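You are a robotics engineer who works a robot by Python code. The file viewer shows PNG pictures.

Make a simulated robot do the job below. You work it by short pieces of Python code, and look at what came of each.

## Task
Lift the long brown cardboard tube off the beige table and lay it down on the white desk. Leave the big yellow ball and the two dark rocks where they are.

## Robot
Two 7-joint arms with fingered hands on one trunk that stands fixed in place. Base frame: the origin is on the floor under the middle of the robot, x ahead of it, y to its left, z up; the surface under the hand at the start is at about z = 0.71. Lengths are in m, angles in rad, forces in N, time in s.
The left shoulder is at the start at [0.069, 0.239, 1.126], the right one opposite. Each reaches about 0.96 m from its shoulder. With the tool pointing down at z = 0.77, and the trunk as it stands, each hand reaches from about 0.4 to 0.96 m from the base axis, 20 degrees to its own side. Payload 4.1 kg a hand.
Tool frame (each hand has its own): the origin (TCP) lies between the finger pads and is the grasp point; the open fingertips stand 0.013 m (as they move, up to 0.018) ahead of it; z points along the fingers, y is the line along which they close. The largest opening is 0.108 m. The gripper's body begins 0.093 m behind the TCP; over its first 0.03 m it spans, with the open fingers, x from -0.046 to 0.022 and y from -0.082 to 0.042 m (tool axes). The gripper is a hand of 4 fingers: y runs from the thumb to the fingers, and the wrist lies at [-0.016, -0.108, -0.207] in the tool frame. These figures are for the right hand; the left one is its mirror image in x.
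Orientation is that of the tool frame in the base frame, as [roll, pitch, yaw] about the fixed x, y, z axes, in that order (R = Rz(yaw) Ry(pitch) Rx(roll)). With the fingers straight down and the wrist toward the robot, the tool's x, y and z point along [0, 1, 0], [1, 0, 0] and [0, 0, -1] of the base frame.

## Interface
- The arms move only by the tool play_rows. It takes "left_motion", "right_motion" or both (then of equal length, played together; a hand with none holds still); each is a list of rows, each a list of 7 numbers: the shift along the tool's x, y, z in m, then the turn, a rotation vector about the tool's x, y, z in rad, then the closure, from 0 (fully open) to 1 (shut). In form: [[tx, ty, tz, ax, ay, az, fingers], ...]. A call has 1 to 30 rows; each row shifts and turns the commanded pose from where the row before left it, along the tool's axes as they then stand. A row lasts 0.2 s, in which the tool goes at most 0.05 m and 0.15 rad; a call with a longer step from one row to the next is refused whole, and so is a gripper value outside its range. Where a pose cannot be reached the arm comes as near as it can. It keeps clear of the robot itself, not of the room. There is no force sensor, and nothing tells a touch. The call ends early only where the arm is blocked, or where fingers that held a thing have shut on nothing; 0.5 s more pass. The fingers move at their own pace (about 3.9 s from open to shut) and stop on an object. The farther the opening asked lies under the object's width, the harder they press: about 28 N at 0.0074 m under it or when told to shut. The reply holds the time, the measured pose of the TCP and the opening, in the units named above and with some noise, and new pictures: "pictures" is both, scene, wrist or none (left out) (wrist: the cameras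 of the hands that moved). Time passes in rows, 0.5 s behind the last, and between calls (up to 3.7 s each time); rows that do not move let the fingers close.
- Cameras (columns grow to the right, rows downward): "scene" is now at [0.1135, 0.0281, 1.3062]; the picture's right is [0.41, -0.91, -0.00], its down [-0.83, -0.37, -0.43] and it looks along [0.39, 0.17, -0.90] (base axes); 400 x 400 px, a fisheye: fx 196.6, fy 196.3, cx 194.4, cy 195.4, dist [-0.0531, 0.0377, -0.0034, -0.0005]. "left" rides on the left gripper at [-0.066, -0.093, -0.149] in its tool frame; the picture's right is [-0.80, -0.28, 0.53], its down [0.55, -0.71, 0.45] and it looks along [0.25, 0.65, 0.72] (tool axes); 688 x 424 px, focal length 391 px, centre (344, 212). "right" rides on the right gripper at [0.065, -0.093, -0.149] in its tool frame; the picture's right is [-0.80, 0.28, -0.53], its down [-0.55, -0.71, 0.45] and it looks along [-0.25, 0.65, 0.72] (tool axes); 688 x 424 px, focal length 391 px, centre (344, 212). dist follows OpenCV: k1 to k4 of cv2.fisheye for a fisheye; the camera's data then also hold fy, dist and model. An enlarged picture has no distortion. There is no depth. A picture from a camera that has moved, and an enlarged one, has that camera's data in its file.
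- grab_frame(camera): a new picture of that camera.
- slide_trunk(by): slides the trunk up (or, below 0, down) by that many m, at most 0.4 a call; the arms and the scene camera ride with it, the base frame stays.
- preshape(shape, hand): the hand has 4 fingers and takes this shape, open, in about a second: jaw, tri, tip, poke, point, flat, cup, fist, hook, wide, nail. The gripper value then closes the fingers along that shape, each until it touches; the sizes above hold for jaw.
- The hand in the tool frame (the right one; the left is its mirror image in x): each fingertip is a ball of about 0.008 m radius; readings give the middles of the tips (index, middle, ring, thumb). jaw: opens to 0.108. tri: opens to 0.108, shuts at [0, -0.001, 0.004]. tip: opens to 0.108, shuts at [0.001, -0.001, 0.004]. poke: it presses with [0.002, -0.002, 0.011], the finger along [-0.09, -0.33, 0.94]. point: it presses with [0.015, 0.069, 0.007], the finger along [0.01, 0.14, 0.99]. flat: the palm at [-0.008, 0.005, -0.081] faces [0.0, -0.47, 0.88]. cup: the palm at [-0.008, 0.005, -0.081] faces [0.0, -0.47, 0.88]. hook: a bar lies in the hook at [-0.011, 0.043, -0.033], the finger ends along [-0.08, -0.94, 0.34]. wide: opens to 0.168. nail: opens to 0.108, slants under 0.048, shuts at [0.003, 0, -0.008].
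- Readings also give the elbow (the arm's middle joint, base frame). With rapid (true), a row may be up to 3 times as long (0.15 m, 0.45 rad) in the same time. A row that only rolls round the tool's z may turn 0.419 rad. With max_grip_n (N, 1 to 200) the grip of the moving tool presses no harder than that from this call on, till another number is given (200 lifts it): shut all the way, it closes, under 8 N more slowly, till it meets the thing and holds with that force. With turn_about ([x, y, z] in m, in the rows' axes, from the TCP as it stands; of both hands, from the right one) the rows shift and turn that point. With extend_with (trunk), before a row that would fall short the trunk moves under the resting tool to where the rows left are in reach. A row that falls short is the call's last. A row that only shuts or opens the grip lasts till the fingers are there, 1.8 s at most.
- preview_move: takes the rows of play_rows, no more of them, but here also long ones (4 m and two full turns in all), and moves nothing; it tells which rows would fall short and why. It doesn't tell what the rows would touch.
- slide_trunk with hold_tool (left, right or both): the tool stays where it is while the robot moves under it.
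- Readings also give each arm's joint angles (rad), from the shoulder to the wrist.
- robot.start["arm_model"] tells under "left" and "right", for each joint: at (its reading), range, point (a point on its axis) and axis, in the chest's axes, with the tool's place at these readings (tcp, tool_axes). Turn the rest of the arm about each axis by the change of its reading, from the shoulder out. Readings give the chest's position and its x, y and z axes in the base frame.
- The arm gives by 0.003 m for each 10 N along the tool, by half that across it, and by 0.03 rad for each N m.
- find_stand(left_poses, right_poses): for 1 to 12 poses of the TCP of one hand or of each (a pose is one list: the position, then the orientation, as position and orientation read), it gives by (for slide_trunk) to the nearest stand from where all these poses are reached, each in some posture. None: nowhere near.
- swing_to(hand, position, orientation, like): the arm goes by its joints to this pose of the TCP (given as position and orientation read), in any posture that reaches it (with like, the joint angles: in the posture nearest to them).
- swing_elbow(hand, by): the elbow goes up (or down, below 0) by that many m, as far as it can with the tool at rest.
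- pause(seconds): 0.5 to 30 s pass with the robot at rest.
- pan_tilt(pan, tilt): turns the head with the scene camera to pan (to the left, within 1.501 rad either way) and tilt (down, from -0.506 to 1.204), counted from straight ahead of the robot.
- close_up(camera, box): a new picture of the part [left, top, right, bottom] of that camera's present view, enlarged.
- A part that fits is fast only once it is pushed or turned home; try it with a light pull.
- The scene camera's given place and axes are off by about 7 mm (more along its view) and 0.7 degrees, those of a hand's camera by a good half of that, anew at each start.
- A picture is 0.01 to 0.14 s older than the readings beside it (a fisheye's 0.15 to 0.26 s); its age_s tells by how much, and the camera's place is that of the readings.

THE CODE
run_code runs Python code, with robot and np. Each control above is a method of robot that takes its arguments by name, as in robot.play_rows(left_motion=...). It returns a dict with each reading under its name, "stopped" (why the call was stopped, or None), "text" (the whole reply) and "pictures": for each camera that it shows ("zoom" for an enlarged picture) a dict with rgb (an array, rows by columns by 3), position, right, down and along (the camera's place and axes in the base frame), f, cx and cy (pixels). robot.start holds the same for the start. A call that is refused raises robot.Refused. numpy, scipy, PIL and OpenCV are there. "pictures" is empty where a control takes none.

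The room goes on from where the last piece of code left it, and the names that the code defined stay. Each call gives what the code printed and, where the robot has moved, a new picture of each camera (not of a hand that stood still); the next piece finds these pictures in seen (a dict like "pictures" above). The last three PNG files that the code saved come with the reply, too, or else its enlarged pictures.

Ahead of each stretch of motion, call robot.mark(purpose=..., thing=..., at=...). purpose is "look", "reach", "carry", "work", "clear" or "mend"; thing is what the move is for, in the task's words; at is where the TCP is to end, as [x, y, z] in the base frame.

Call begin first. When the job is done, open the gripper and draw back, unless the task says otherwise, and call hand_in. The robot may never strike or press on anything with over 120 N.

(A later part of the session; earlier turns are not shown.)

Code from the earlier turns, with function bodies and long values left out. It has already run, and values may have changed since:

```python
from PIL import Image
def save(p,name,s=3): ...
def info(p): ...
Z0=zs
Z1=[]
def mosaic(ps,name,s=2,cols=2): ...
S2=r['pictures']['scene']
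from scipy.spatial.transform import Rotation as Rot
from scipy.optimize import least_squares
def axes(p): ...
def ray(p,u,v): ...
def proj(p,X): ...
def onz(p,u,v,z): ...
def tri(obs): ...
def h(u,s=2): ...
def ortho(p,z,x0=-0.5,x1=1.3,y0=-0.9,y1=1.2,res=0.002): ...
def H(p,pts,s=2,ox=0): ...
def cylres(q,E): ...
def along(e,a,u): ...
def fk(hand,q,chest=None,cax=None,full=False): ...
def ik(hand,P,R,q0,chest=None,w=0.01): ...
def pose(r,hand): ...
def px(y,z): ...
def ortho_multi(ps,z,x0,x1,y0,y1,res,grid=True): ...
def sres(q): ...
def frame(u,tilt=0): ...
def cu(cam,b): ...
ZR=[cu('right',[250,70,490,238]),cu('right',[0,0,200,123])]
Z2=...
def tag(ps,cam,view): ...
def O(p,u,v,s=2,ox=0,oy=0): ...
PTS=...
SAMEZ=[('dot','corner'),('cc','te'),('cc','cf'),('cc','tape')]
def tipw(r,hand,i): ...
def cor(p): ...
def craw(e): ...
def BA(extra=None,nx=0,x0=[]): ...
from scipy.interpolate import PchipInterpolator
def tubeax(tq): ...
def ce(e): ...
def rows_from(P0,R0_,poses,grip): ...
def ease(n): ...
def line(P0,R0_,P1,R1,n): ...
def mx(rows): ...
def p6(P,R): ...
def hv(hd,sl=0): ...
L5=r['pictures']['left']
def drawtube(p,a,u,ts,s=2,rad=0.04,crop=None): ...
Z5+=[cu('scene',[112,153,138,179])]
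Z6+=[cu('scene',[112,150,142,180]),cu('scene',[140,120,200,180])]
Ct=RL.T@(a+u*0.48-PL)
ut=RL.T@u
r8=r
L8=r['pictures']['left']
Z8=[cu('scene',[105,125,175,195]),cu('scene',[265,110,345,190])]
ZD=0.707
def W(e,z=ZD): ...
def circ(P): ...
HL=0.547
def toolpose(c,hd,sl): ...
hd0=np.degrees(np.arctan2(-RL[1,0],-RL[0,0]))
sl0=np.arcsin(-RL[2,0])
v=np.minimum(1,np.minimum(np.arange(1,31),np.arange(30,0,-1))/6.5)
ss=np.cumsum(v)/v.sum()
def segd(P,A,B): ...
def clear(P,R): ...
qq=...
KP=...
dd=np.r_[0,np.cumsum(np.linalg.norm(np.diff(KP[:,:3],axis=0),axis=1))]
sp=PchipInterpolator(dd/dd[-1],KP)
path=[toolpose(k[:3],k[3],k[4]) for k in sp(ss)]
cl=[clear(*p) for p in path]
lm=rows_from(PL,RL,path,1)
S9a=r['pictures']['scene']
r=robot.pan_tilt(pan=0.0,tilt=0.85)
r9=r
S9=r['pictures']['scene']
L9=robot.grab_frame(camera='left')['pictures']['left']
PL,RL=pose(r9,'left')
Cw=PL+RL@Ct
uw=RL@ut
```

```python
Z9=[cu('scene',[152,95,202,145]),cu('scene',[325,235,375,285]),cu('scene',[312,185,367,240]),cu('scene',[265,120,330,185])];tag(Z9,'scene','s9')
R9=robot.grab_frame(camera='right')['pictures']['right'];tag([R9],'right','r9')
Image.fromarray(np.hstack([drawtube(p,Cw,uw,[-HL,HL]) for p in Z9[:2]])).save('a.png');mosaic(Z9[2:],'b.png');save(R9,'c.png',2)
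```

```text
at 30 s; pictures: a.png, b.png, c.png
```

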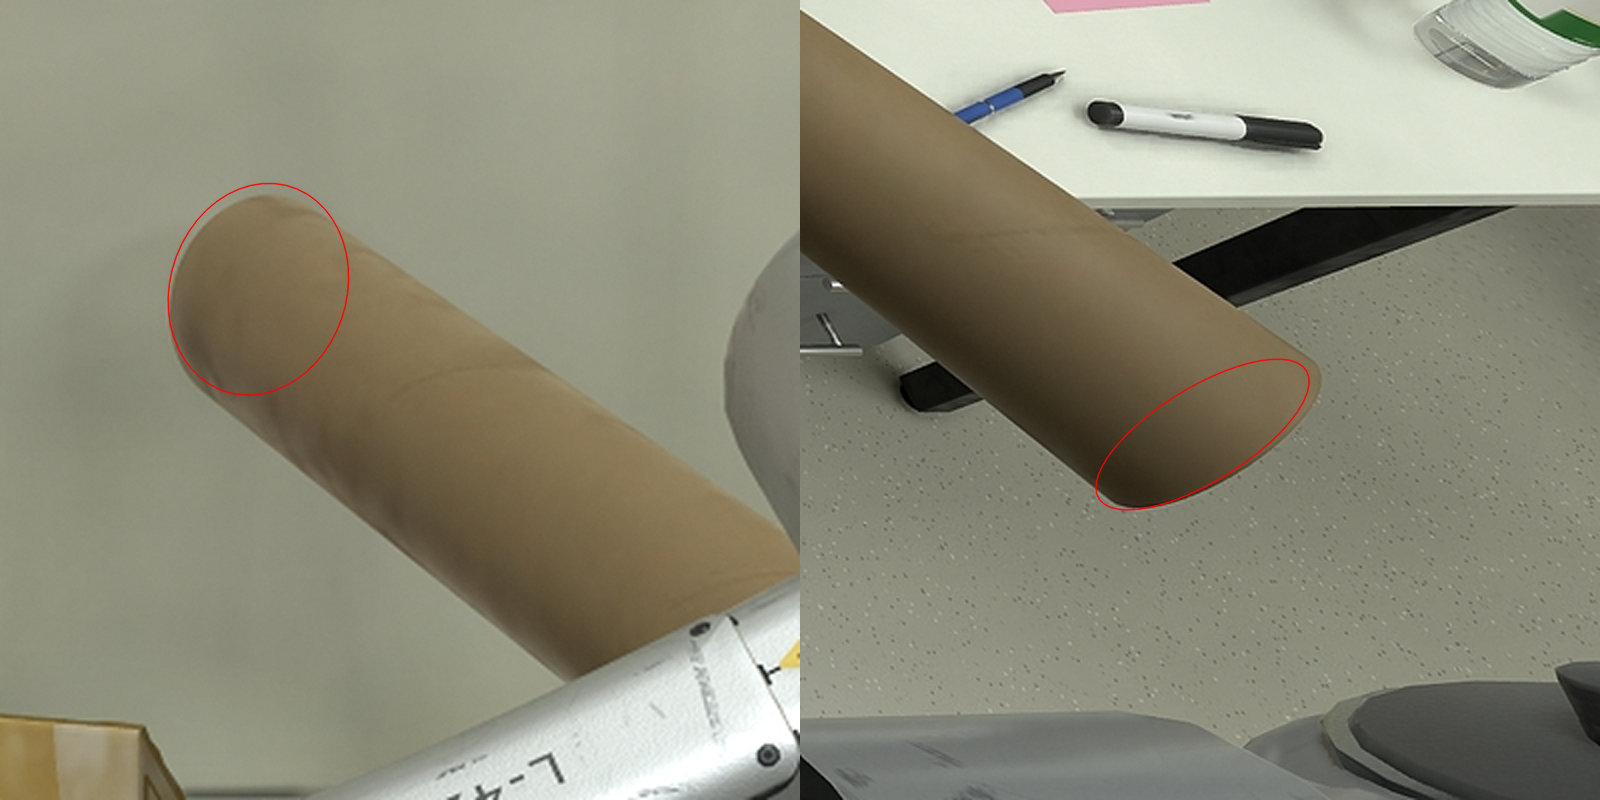

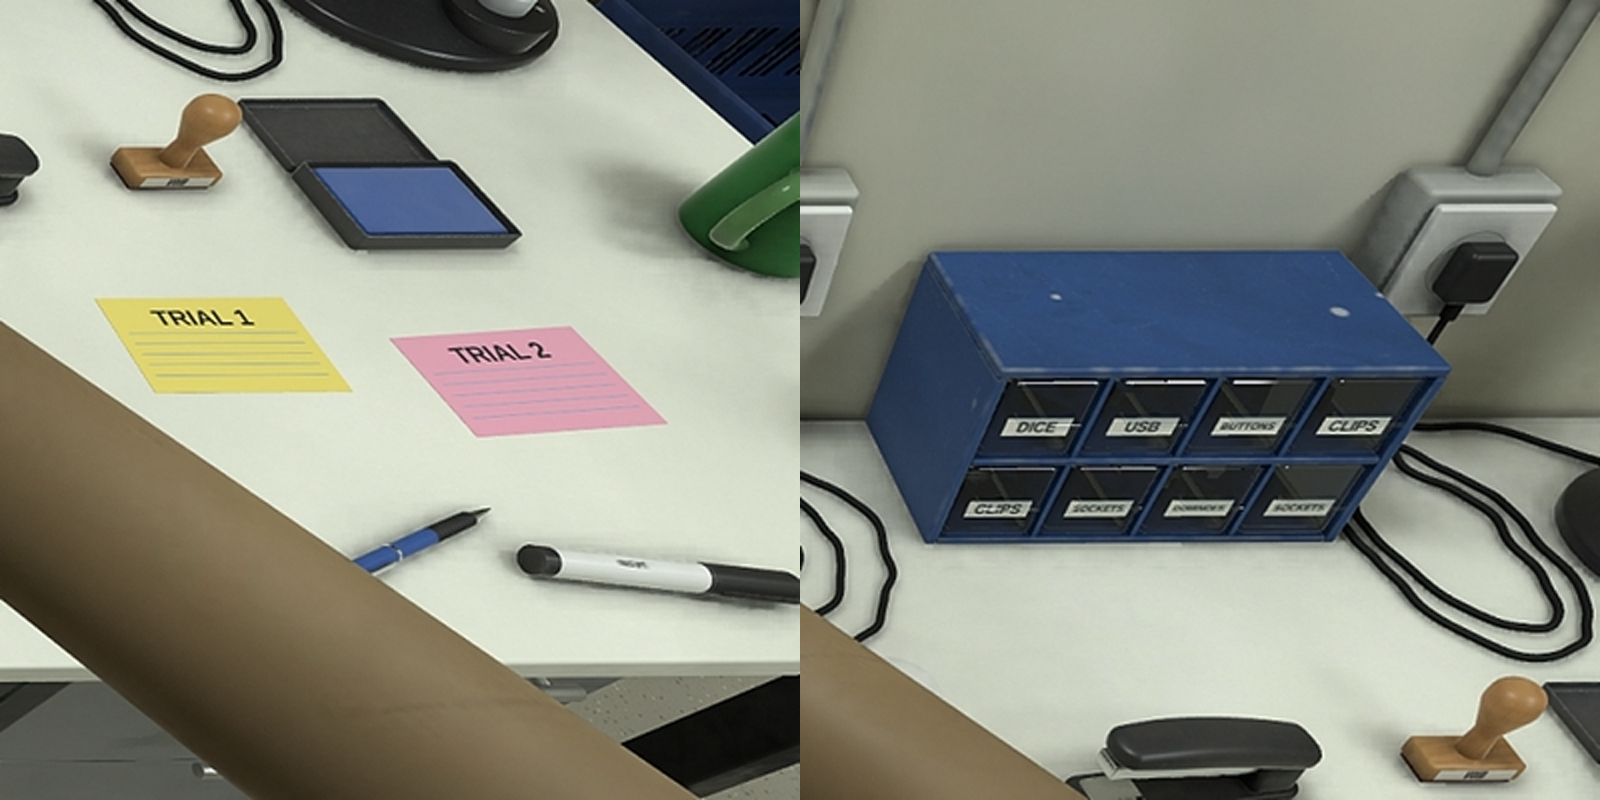

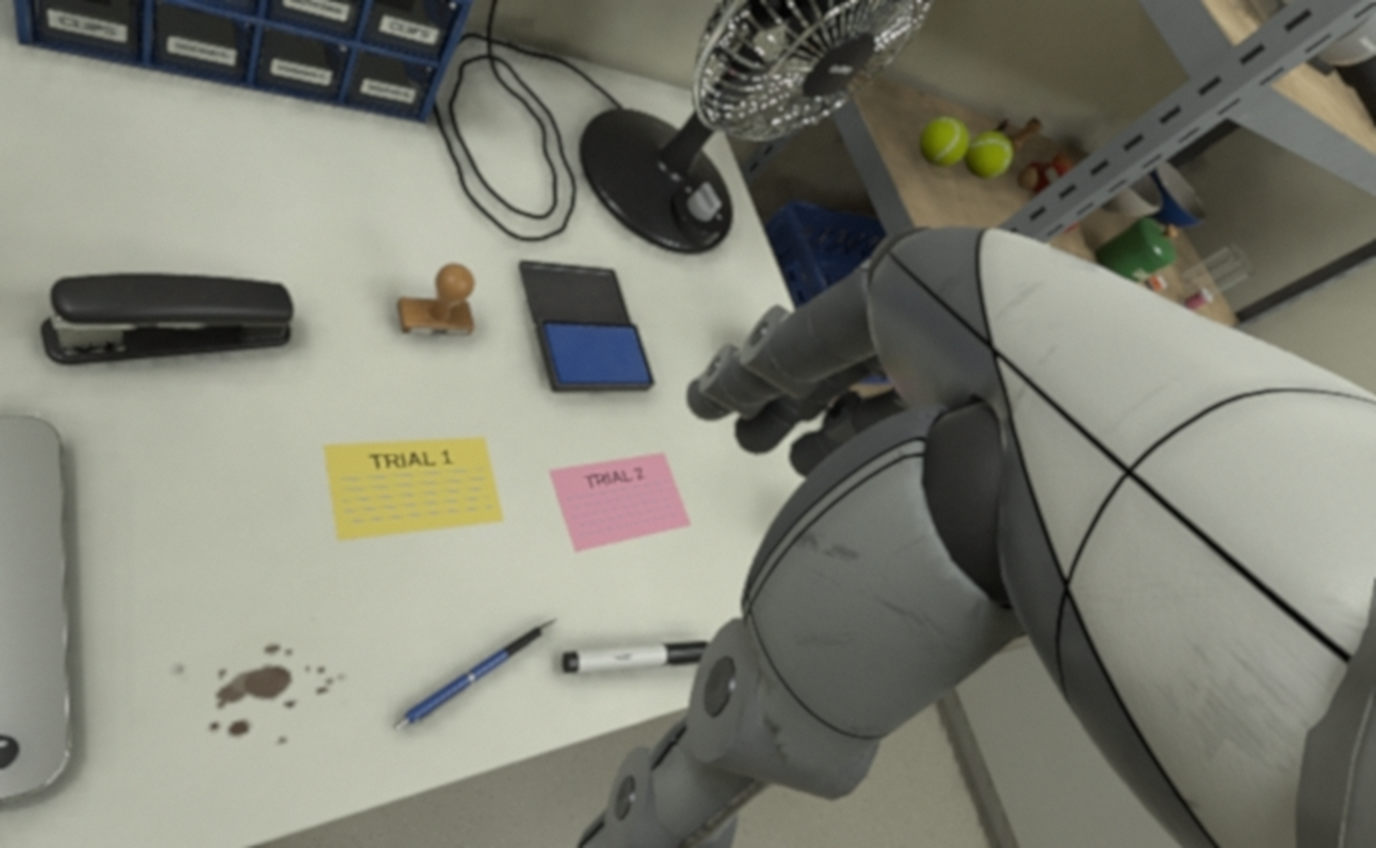

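```python
PTS.update(y1=[O(Z9[2],95,298),O(R9,324,445)],y2=[O(Z9[2],353,392),O(R9,504,521)],p1=[O(Z9[2],477,437),O(R9,576,552)],p2=[O(Z9[2],570,326),O(R9,664,453)],
 bb=[O(Z9[3],126,543),O(R9,19,42),O(L9,606,256)],bt=[O(Z9[3],130,252),O(L9,375,186)],bs=[O(Z9[3],256,297),O(L9,447,107)],st=[O(Z2[2],402,355),O(R9,238,728)])
SAMEZ+=[('y1','corner'),('y2','corner'),('p1','corner'),('p2','corner'),('st','corner')]
for k in ('y1','y2','p1','p2','bb','st'): print(k,tri([ce(e) for e in PTS[k]]))
PW,TQ,BALL=BA()
def fit_held(E,r):
    P,R=pose(r,'left');rs=[ray(*ce(e)) for e in E]
    def f(x):
        c=P+R@np.array([Ct[0],x[0],x[1]]);uu=R@np.array([-1,x[2],x[3]]);res=[]
        for o,d in rs: n=np.cross(d,uu);n/=np.linalg.norm(n);res.append(abs((o-c)@n)-x[4])
        return np.r_[res,(x[4]-0.0403)]
    s=least_squares(f,[0,-0.012,0,0,0.04]);x=s.x;print(x,np.abs(s.fun).max())
    uu=np.array([-1,x[2],x[3]]);return np.array([Ct[0],x[0],x[1]]),uu/np.linalg.norm(uu)
E=H(Z9[0],[(310,207),(560,378),(797,541),(205,392),(400,543),(570,679)])+H(Z9[1],[(802,12),(1070,196),(1305,355),(802,254),(970,388),(1110,499)],ox=800)+H(L9,[(1102,1),(900,157),(690,312),(1374,372),(1042,557),(765,712),(560,830)])
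Ct2,ut2=fit_held(E,r9);print(PL+RL@Ct2,RL@ut2)
```

```text
y1 (array([ 0.689 , -0.7098,  0.709 ]), [0.0014, 0.0014])
y2 (array([ 0.6138, -0.8377,  0.7069]), [0.0024, 0.0024])
p1 (array([ 0.5802, -0.8959,  0.7051]), [0.002, 0.002])
p2 (array([ 0.6643, -1.0157,  0.7073]), [0.0023, 0.0023])
bb (array([ 1.0343, -0.5381,  0.7125]), [0.0023, 0.0015, 0.0008])
st (array([ 0.5065, -0.6363,  0.7025]), [0.0028, 0.0028])
rms 0.5170044525269435 5.626038380416236
{'scene': array([-0.0015,  0.0113,  0.0062, -0.0027,  0.0028, -0.0083]), 'left': array([-0.002 ,  0.0062, -0.0049,  0.0015,  0.0002, -0.0014]), 'right': array([-0.0018, -0.0014,  0.001 ,  0.0017, -0.0002, -0.0031])}
{'cc': array([0.8958, 0.1945, 0.759 ]), 'cf': array([1.0505, 0.1711, 0.7588]), 'te': array([0.9411, 0.4797, 0.7589]), 'fold': array([0.9401, 0.3364, 0.7991]), 'tape': array([0.9096, 0.2765, 0.7597]), 'dot': array([1.0941, 0.0062, 0.7067]), 'stem': array([ 1.0982, -0.1063,  0.7654]), 'foot': array([ 0.4661,  0.2175, -0.0002]), 'corner': array([0.4354, 0.2485, 0.7067]), 'logo': array([1.0228, 0.8607, 0.7974]), 'y1': array([ 0.6911, -0.7097,  0.707 ]), 'y2': array([ 0.6152, -0.8364,  0.7068]), 'p1': array([ 0.5807, -0.8934,  0.7067]), 'p2': array([ 0.6654, -1.0146,  0.7069]), 'bb': array([ 1.0364, -0.538 ,  0.7118]), 'bt': array([ 1.185 , -0.5335,  0.8643]), 'bs': array([ 1.1174, -0.6011,  0.8672]), 'st': array([ 0.5044, -0.6356,  0.706 ])}
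tube [0.9373 0.8079 0.5219 0.9302 0.0403] ball [0.4038 0.6437 0.8452 0.1042] [0.2489 0.2486 0.4815 0.4807]
[ 0.0011 -0.0122 -0.0003 -0.0122  0.04  ] 0.000866899430227025
[ 0.6789 -0.166   0.987 ] [-0.8277 -0.561   0.0132]
at 30 s; pictures: none, as the robot has not moved
```

```python
Ct,ut=Ct2,ut2
def toolpose2(c,hd,sl=0):
    F=frame(hv(hd,sl)); ax=np.cross(ut,[-1,0,0]); R=F@Rot.from_rotvec(ax).as_matrix(); return np.array(c)-R@Ct,R
P1,R1=toolpose2([0.695,-0.159,0.762],-146); print(P1,R1@ut)
path=line(PL,RL,P1,R1,15); cl=[clear(*p) for p in path];print({k:round(float(min(c[k] for c in cl)),3) for k in cl[0]})
lm=rows_from(PL,RL,path,1)
assert 'every row is in reach' in robot.preview_move(left_motion=lm)['text']
r=robot.play_rows(left_motion=lm,pictures='both'); print(r['text'])
r10=r;S10=r['pictures']['scene'];L10=robot.grab_frame(camera='left')['pictures']['left'];tag([S10],'scene','s10');tag([L10],'left','l10')
PL,RL=pose(r10,'left');Cw=PL+RL@Ct;uw=RL@ut;print(Cw,uw)
def cuat(p,X,w):
    c=proj(cor(p),X);return cu('scene',[int(c[0]-w),int(c[1]-w),int(c[0]+w),int(c[1]+w)])
Z10=[cuat(S10,Cw-uw*0.42,25),cuat(S10,Cw+uw*0.4,38)];tag(Z10,'scene','s10')
Image.fromarray(np.hstack([drawtube(p,Cw,uw,[-HL,HL]) for p in Z10])).save('a.png');Image.fromarray(drawtube(L10,Cw,uw,[0,0.07,0.14])).save('b.png')
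```

```text
[ 0.695  -0.1577  0.7498] [-0.829  -0.5592  0.    ]
{'ball': 0.677, 'ridge': 0.087, 'cedge': 0.035, 'wall': 0.027, 'stem': 0.133, 'poster': 0.963, 'rhand': 0.211, 'body': 0.518}
t: 33.3
left_position: [0.6946, -0.1577, 0.7512]
left_orientation: [3.136, -0.01, 0.594]
left_finger_gap: 0.0639
left_shape: jaw
left_fingertips: [[-0.0092, 0.0409, 0.0041], [0.009, 0.042, 0.0038], [0.0269, 0.0422, 0.0001], [0.0048, -0.0423, 0.0039]]
left_joint angles: [0.976, 0.051, -1.075, 0.998, 0.824, -0.798, 0.08]
left_elbow: [0.4, 0.1766, 1.0171]
right_position: [0.4586, -0.6835, 1.1295]
right_orientation: [-3.139, 0.002, 0.873]
right_finger_gap: 0.1081
right_shape: jaw
right_fingertips: [[0.009, 0.0614, 0.0033], [-0.0095, 0.0617, 0.0046], [-0.0277, 0.0628, 0.0001], [-0.0067, -0.061, 0.0021]]
right_joint angles: [0.361, 2.295, -0.81, 2.035, 1.407, -0.613, 1.196]
right_elbow: [0.0479, -0.5401, 1.4614]
left joints allow a turn about the tool's z of: [0.349, -1.047]
trunk travel left (down, up): [-0.732, 0.208]
chest position: [0.0043, -0.002, 1.2253]
chest axes: [[1.0, 0.0, -0.0039], [0.0, 1.0, 0.0027], [0.0039, -0.0027, 1.0]]
head pan, tilt: [0.002, 0.85]
[ 0.6946 -0.1589  0.7634] [-0.8289 -0.5594  0.0022]
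at 33 s; pictures: scene, left, a.png, b.png
```

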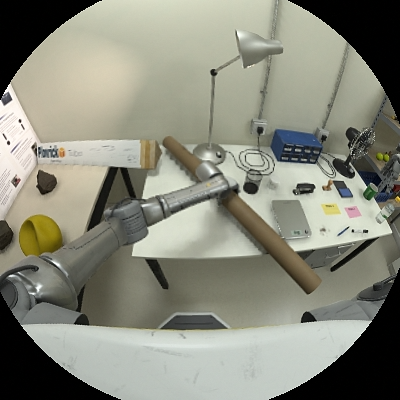

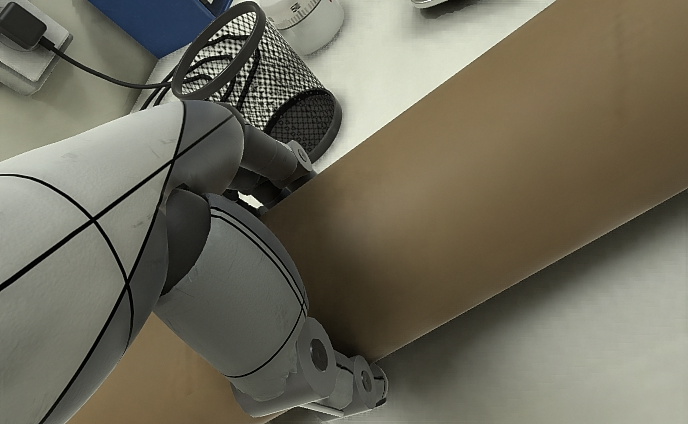

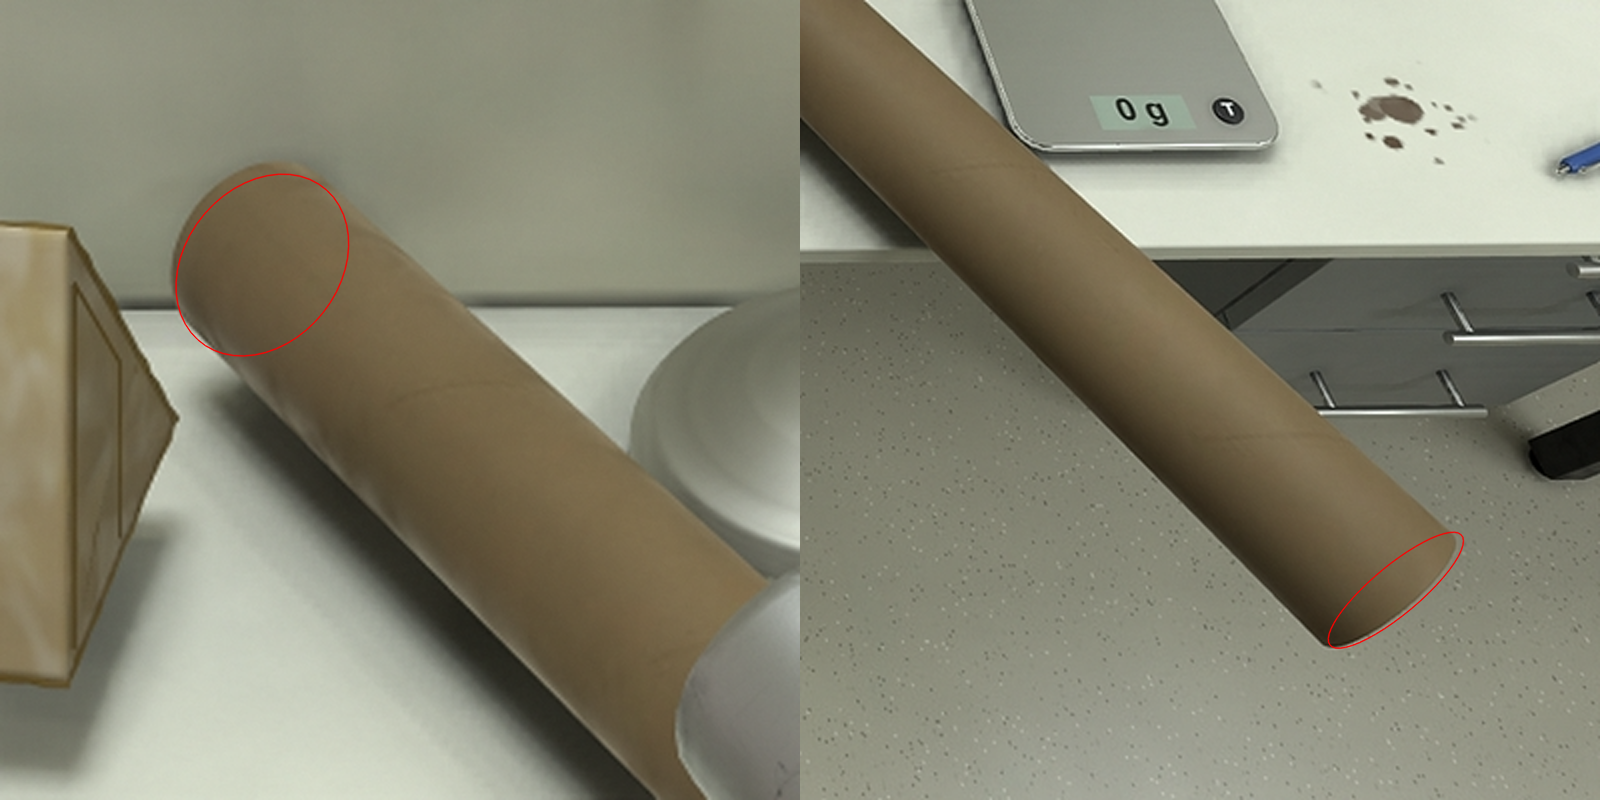

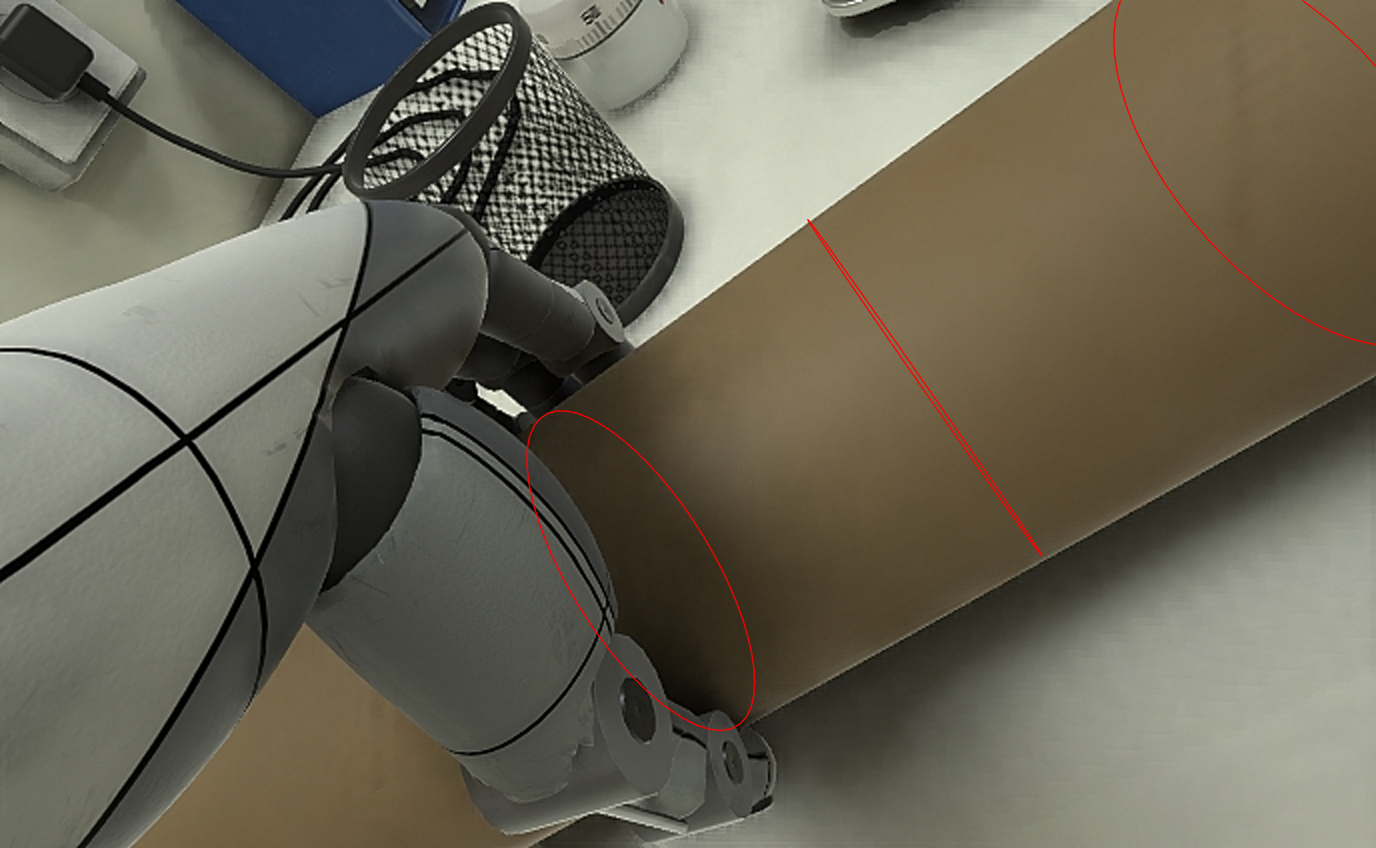

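```python
r=robot.play_rows(left_motion=rows_from(PL,RL,line(PL,RL,PL+[0,0,-0.018],RL,6),1),pictures='both'); print(r['text'][:330],r['stopped'])
r11=r;L11=robot.grab_frame(camera='left')['pictures']['left'];tag([L11],'left','l11')
Z11=[cuat(S10,Cw-uw*0.42,25),cuat(S10,Cw+uw*0.4,38)];tag(Z11,'scene','s11')
C10,u10=Cw,uw
PL,RL=pose(r11,'left');Cw=PL+RL@Ct;uw=RL@ut;print(Cw,uw)
Image.fromarray(np.hstack([drawtube(p,Cw,uw,[-HL,HL]) for p in Z11])).save('a.png');Image.fromarray(drawtube(L11,Cw,uw,[0,0.07,0.14])).save('b.png')
```

```text
t: 35.1
left_position: [0.6949, -0.1581, 0.7373]
left_orientation: [3.139, -0.011, 0.592]
left_finger_gap: 0.0641
left_shape: jaw
left_fingertips: [[-0.0092, 0.0409, 0.0041], [0.0096, 0.0411, 0.004], [0.0269, 0.0422, 0.0001], [0.0048, -0.0423, 0.0039]]
left_joint angles: [0.976, 0.023, -1.082, 0.93, 0.841, -0.763, 0.045]
left_el None
[ 0.6949 -0.1594  0.7495] [-0.83   -0.5577  0.0012]
at 35 s; pictures: scene, left, a.png, b.png
```

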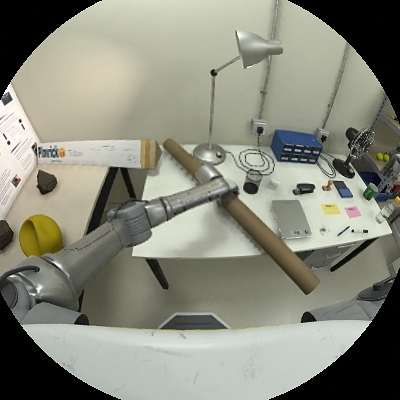

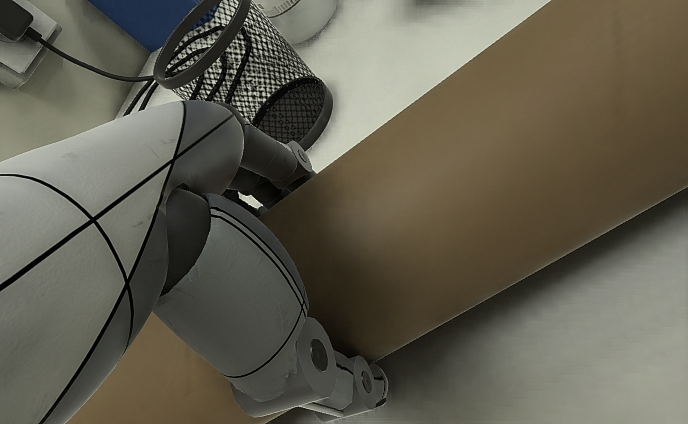

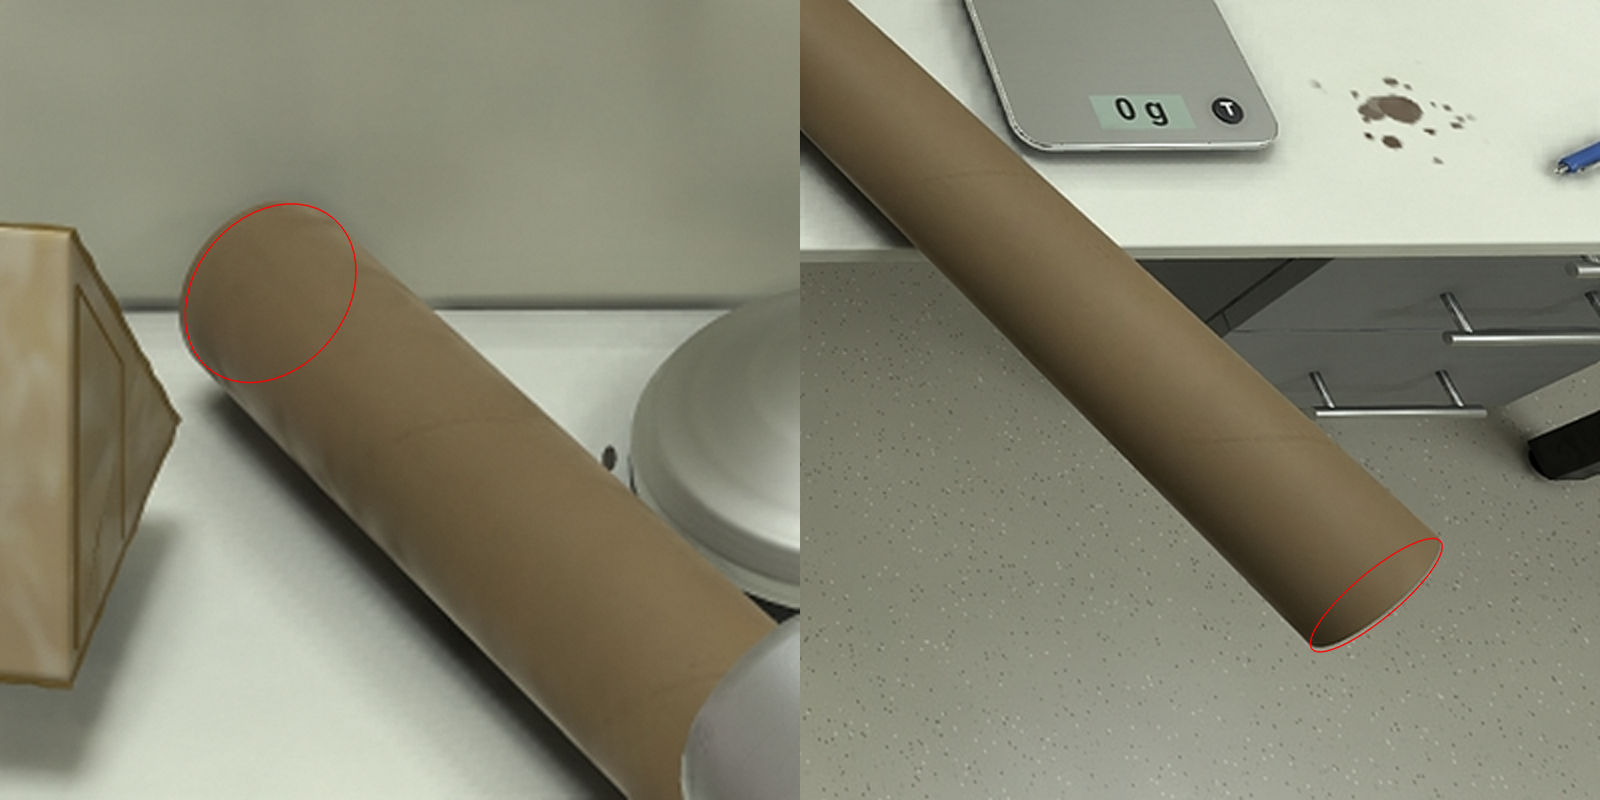

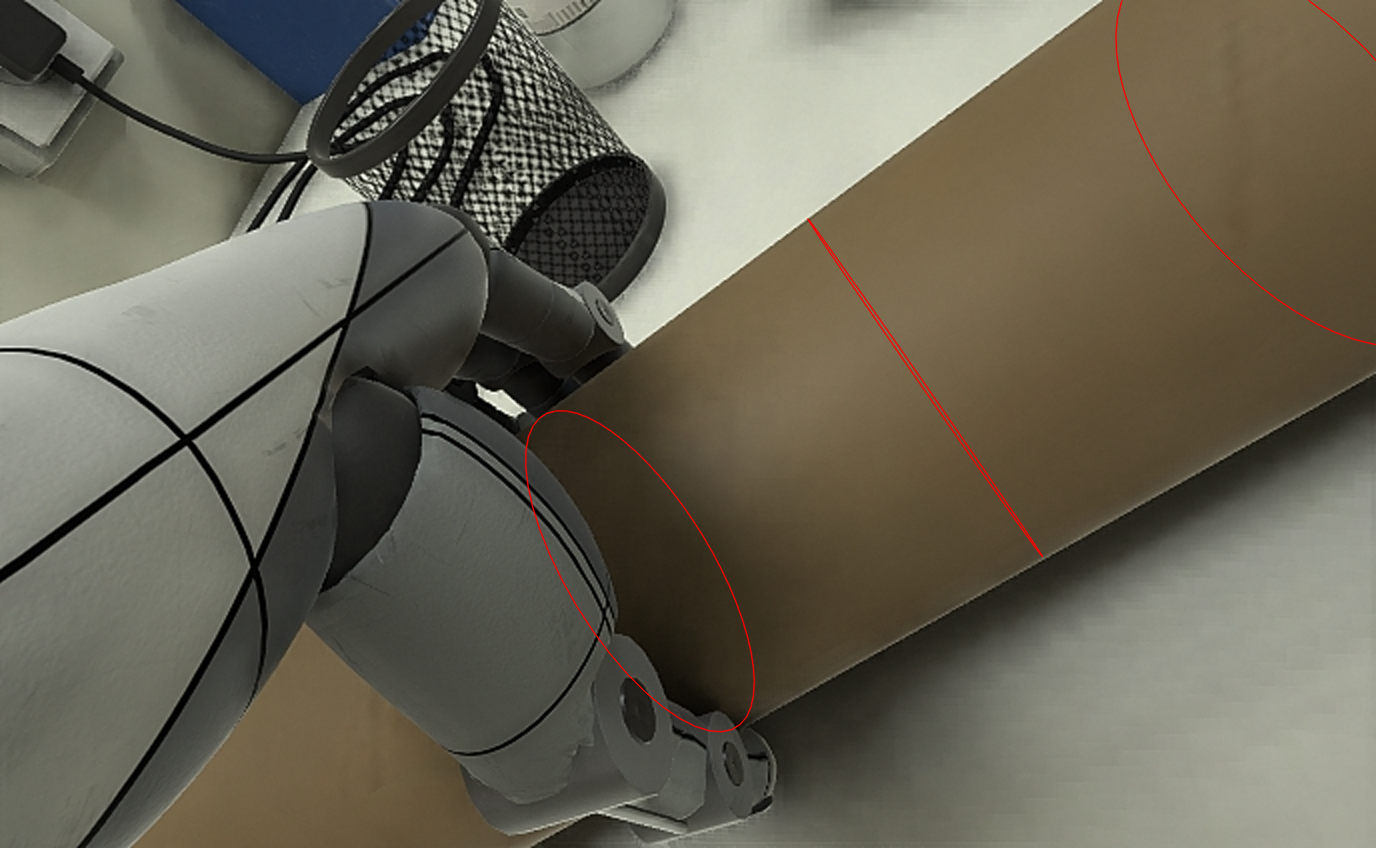

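```python
robot.mark(purpose='clear',thing='long brown cardboard tube',at=[0.62,0.0,0.96])
g=[0.46,0.43,0.40,0.37,0.34,0.31,0.28,0.25,0.22,0.19]
rows=[[0,0,-0.001 if i<3 else 0,0,0,0,c] for i,c in enumerate(g)]
r=robot.play_rows(left_motion=rows,pictures='both'); print(r['text'][:330],r['stopped'])
r12=r;L12=r['pictures']['left'];L12b=robot.grab_frame(camera='left')['pictures']['left'];tag([L12,L12b],'left','l12')
Z12=[cuat(S10,C10-u10*0.42,25),cuat(S10,C10+u10*0.4,38)];tag(Z12,'scene','s12')
Image.fromarray(np.hstack([drawtube(p,Cw,uw,[-HL,HL]) for p in Z12])).save('a.png');Image.fromarray(drawtube(L12,Cw,uw,[0,0.07,0.14])).save('b.png');Image.fromarray(drawtube(L12b,Cw,uw,[0,0.07,0.14])).save('c.png')
```

```text
t: 37.7
left_position: [0.6955, -0.1581, 0.7349]
left_orientation: [3.14, -0.011, 0.593]
left_finger_gap: 0.0847
left_shape: jaw
left_fingertips: [[-0.009, 0.0509, 0.0039], [0.0095, 0.0501, 0.0042], [0.0269, 0.0522, -0.0004], [0.0066, -0.0513, 0.0023]]
left_joint angles: [0.972, 0.026, -1.082, 0.934, 0.838, -0.763, 0.049]
left_e None
at 38 s; pictures: scene, left, a.png, b.png, c.png
```

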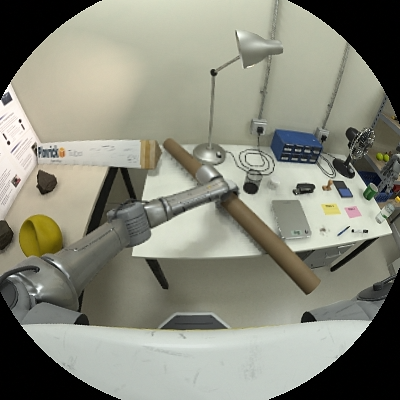

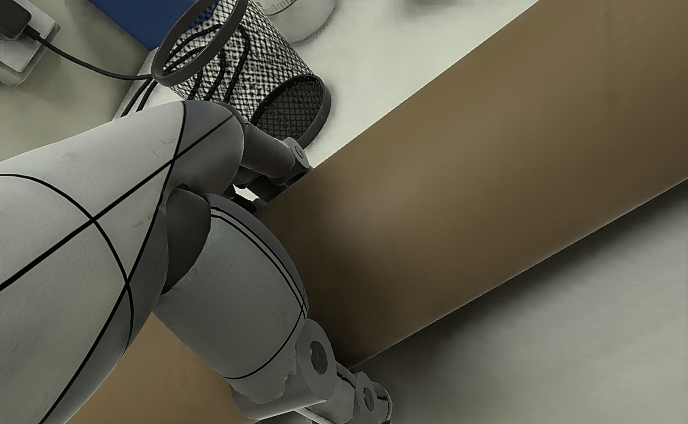

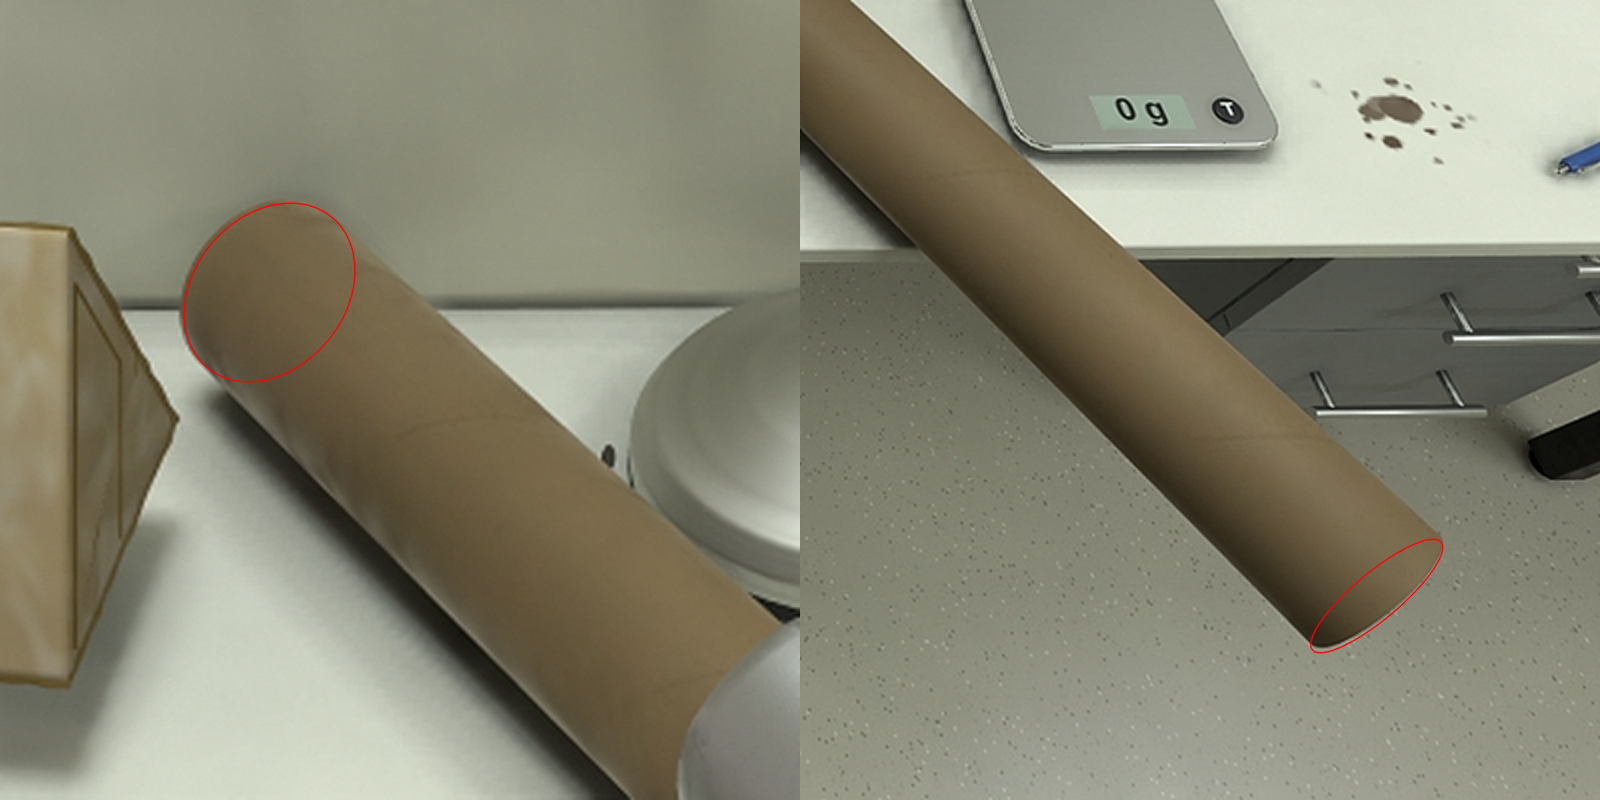

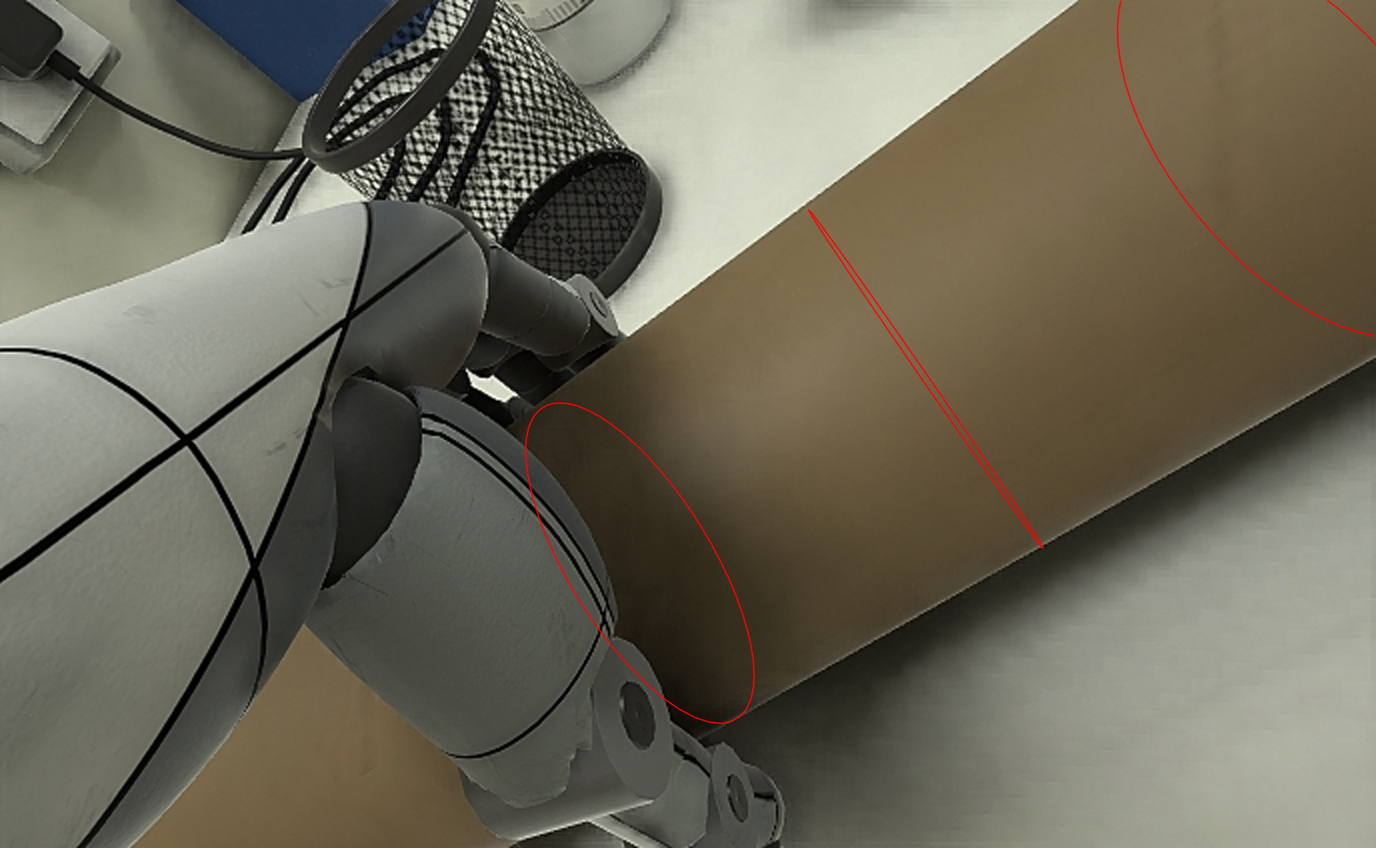

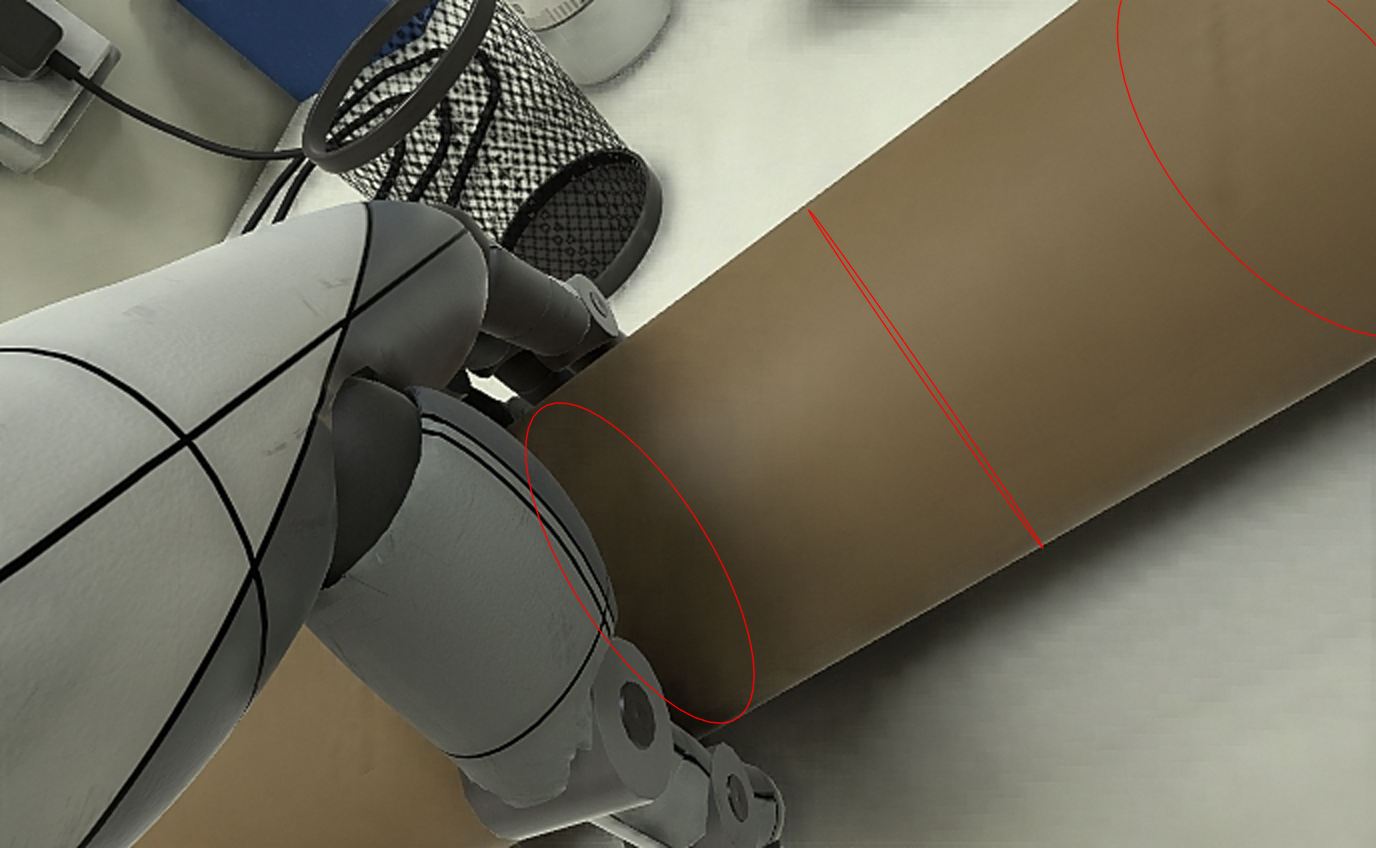

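```python
PL,RL=pose(r12,'left')
K=np.array([PL,PL+[0,0,0.04],PL+[0,0,0.09],[0.67,-0.11,0.91],[0.62,0.0,0.96]]);dd=np.r_[0,np.cumsum(np.linalg.norm(np.diff(K,axis=0),axis=1))];sp=PchipInterpolator(dd/dd[-1],K)
path=[(PL+[0,0,0.0005],RL)]+[(p,RL) for p in sp(ease(15))]
lm=rows_from(PL,RL,path,0);print(mx(lm))
robot.mark(purpose='clear',thing='long brown cardboard tube',at=[0.62,0.0,0.96])
r=robot.play_rows(left_motion=lm,pictures='both'); print(r['text'][:200],r['stopped'])
Z13=[cuat(S10,C10-u10*0.42,25),cuat(S10,C10+u10*0.4,38)];tag(Z13,'scene','s13')
Image.fromarray(np.hstack([drawtube(p,Cw,uw,[-HL,HL]) for p in Z13])).save('a.png');save(r['pictures']['scene'],'b.png')
```

```text
(np.float64(0.03575976386360794), np.float64(0.0))
t: 42.1
left_position: [0.6198, 0.0008, 0.9615]
left_orientation: [3.138, -0.011, 0.593]
left_finger_gap: 0.1046
left_shape: jaw
left_fingertips: [[-0.0092, 0.0627, 0.0037], [0.0099, 0.0624, 0.0037],  None
at 42 s; pictures: scene, left, a.png, b.png
```

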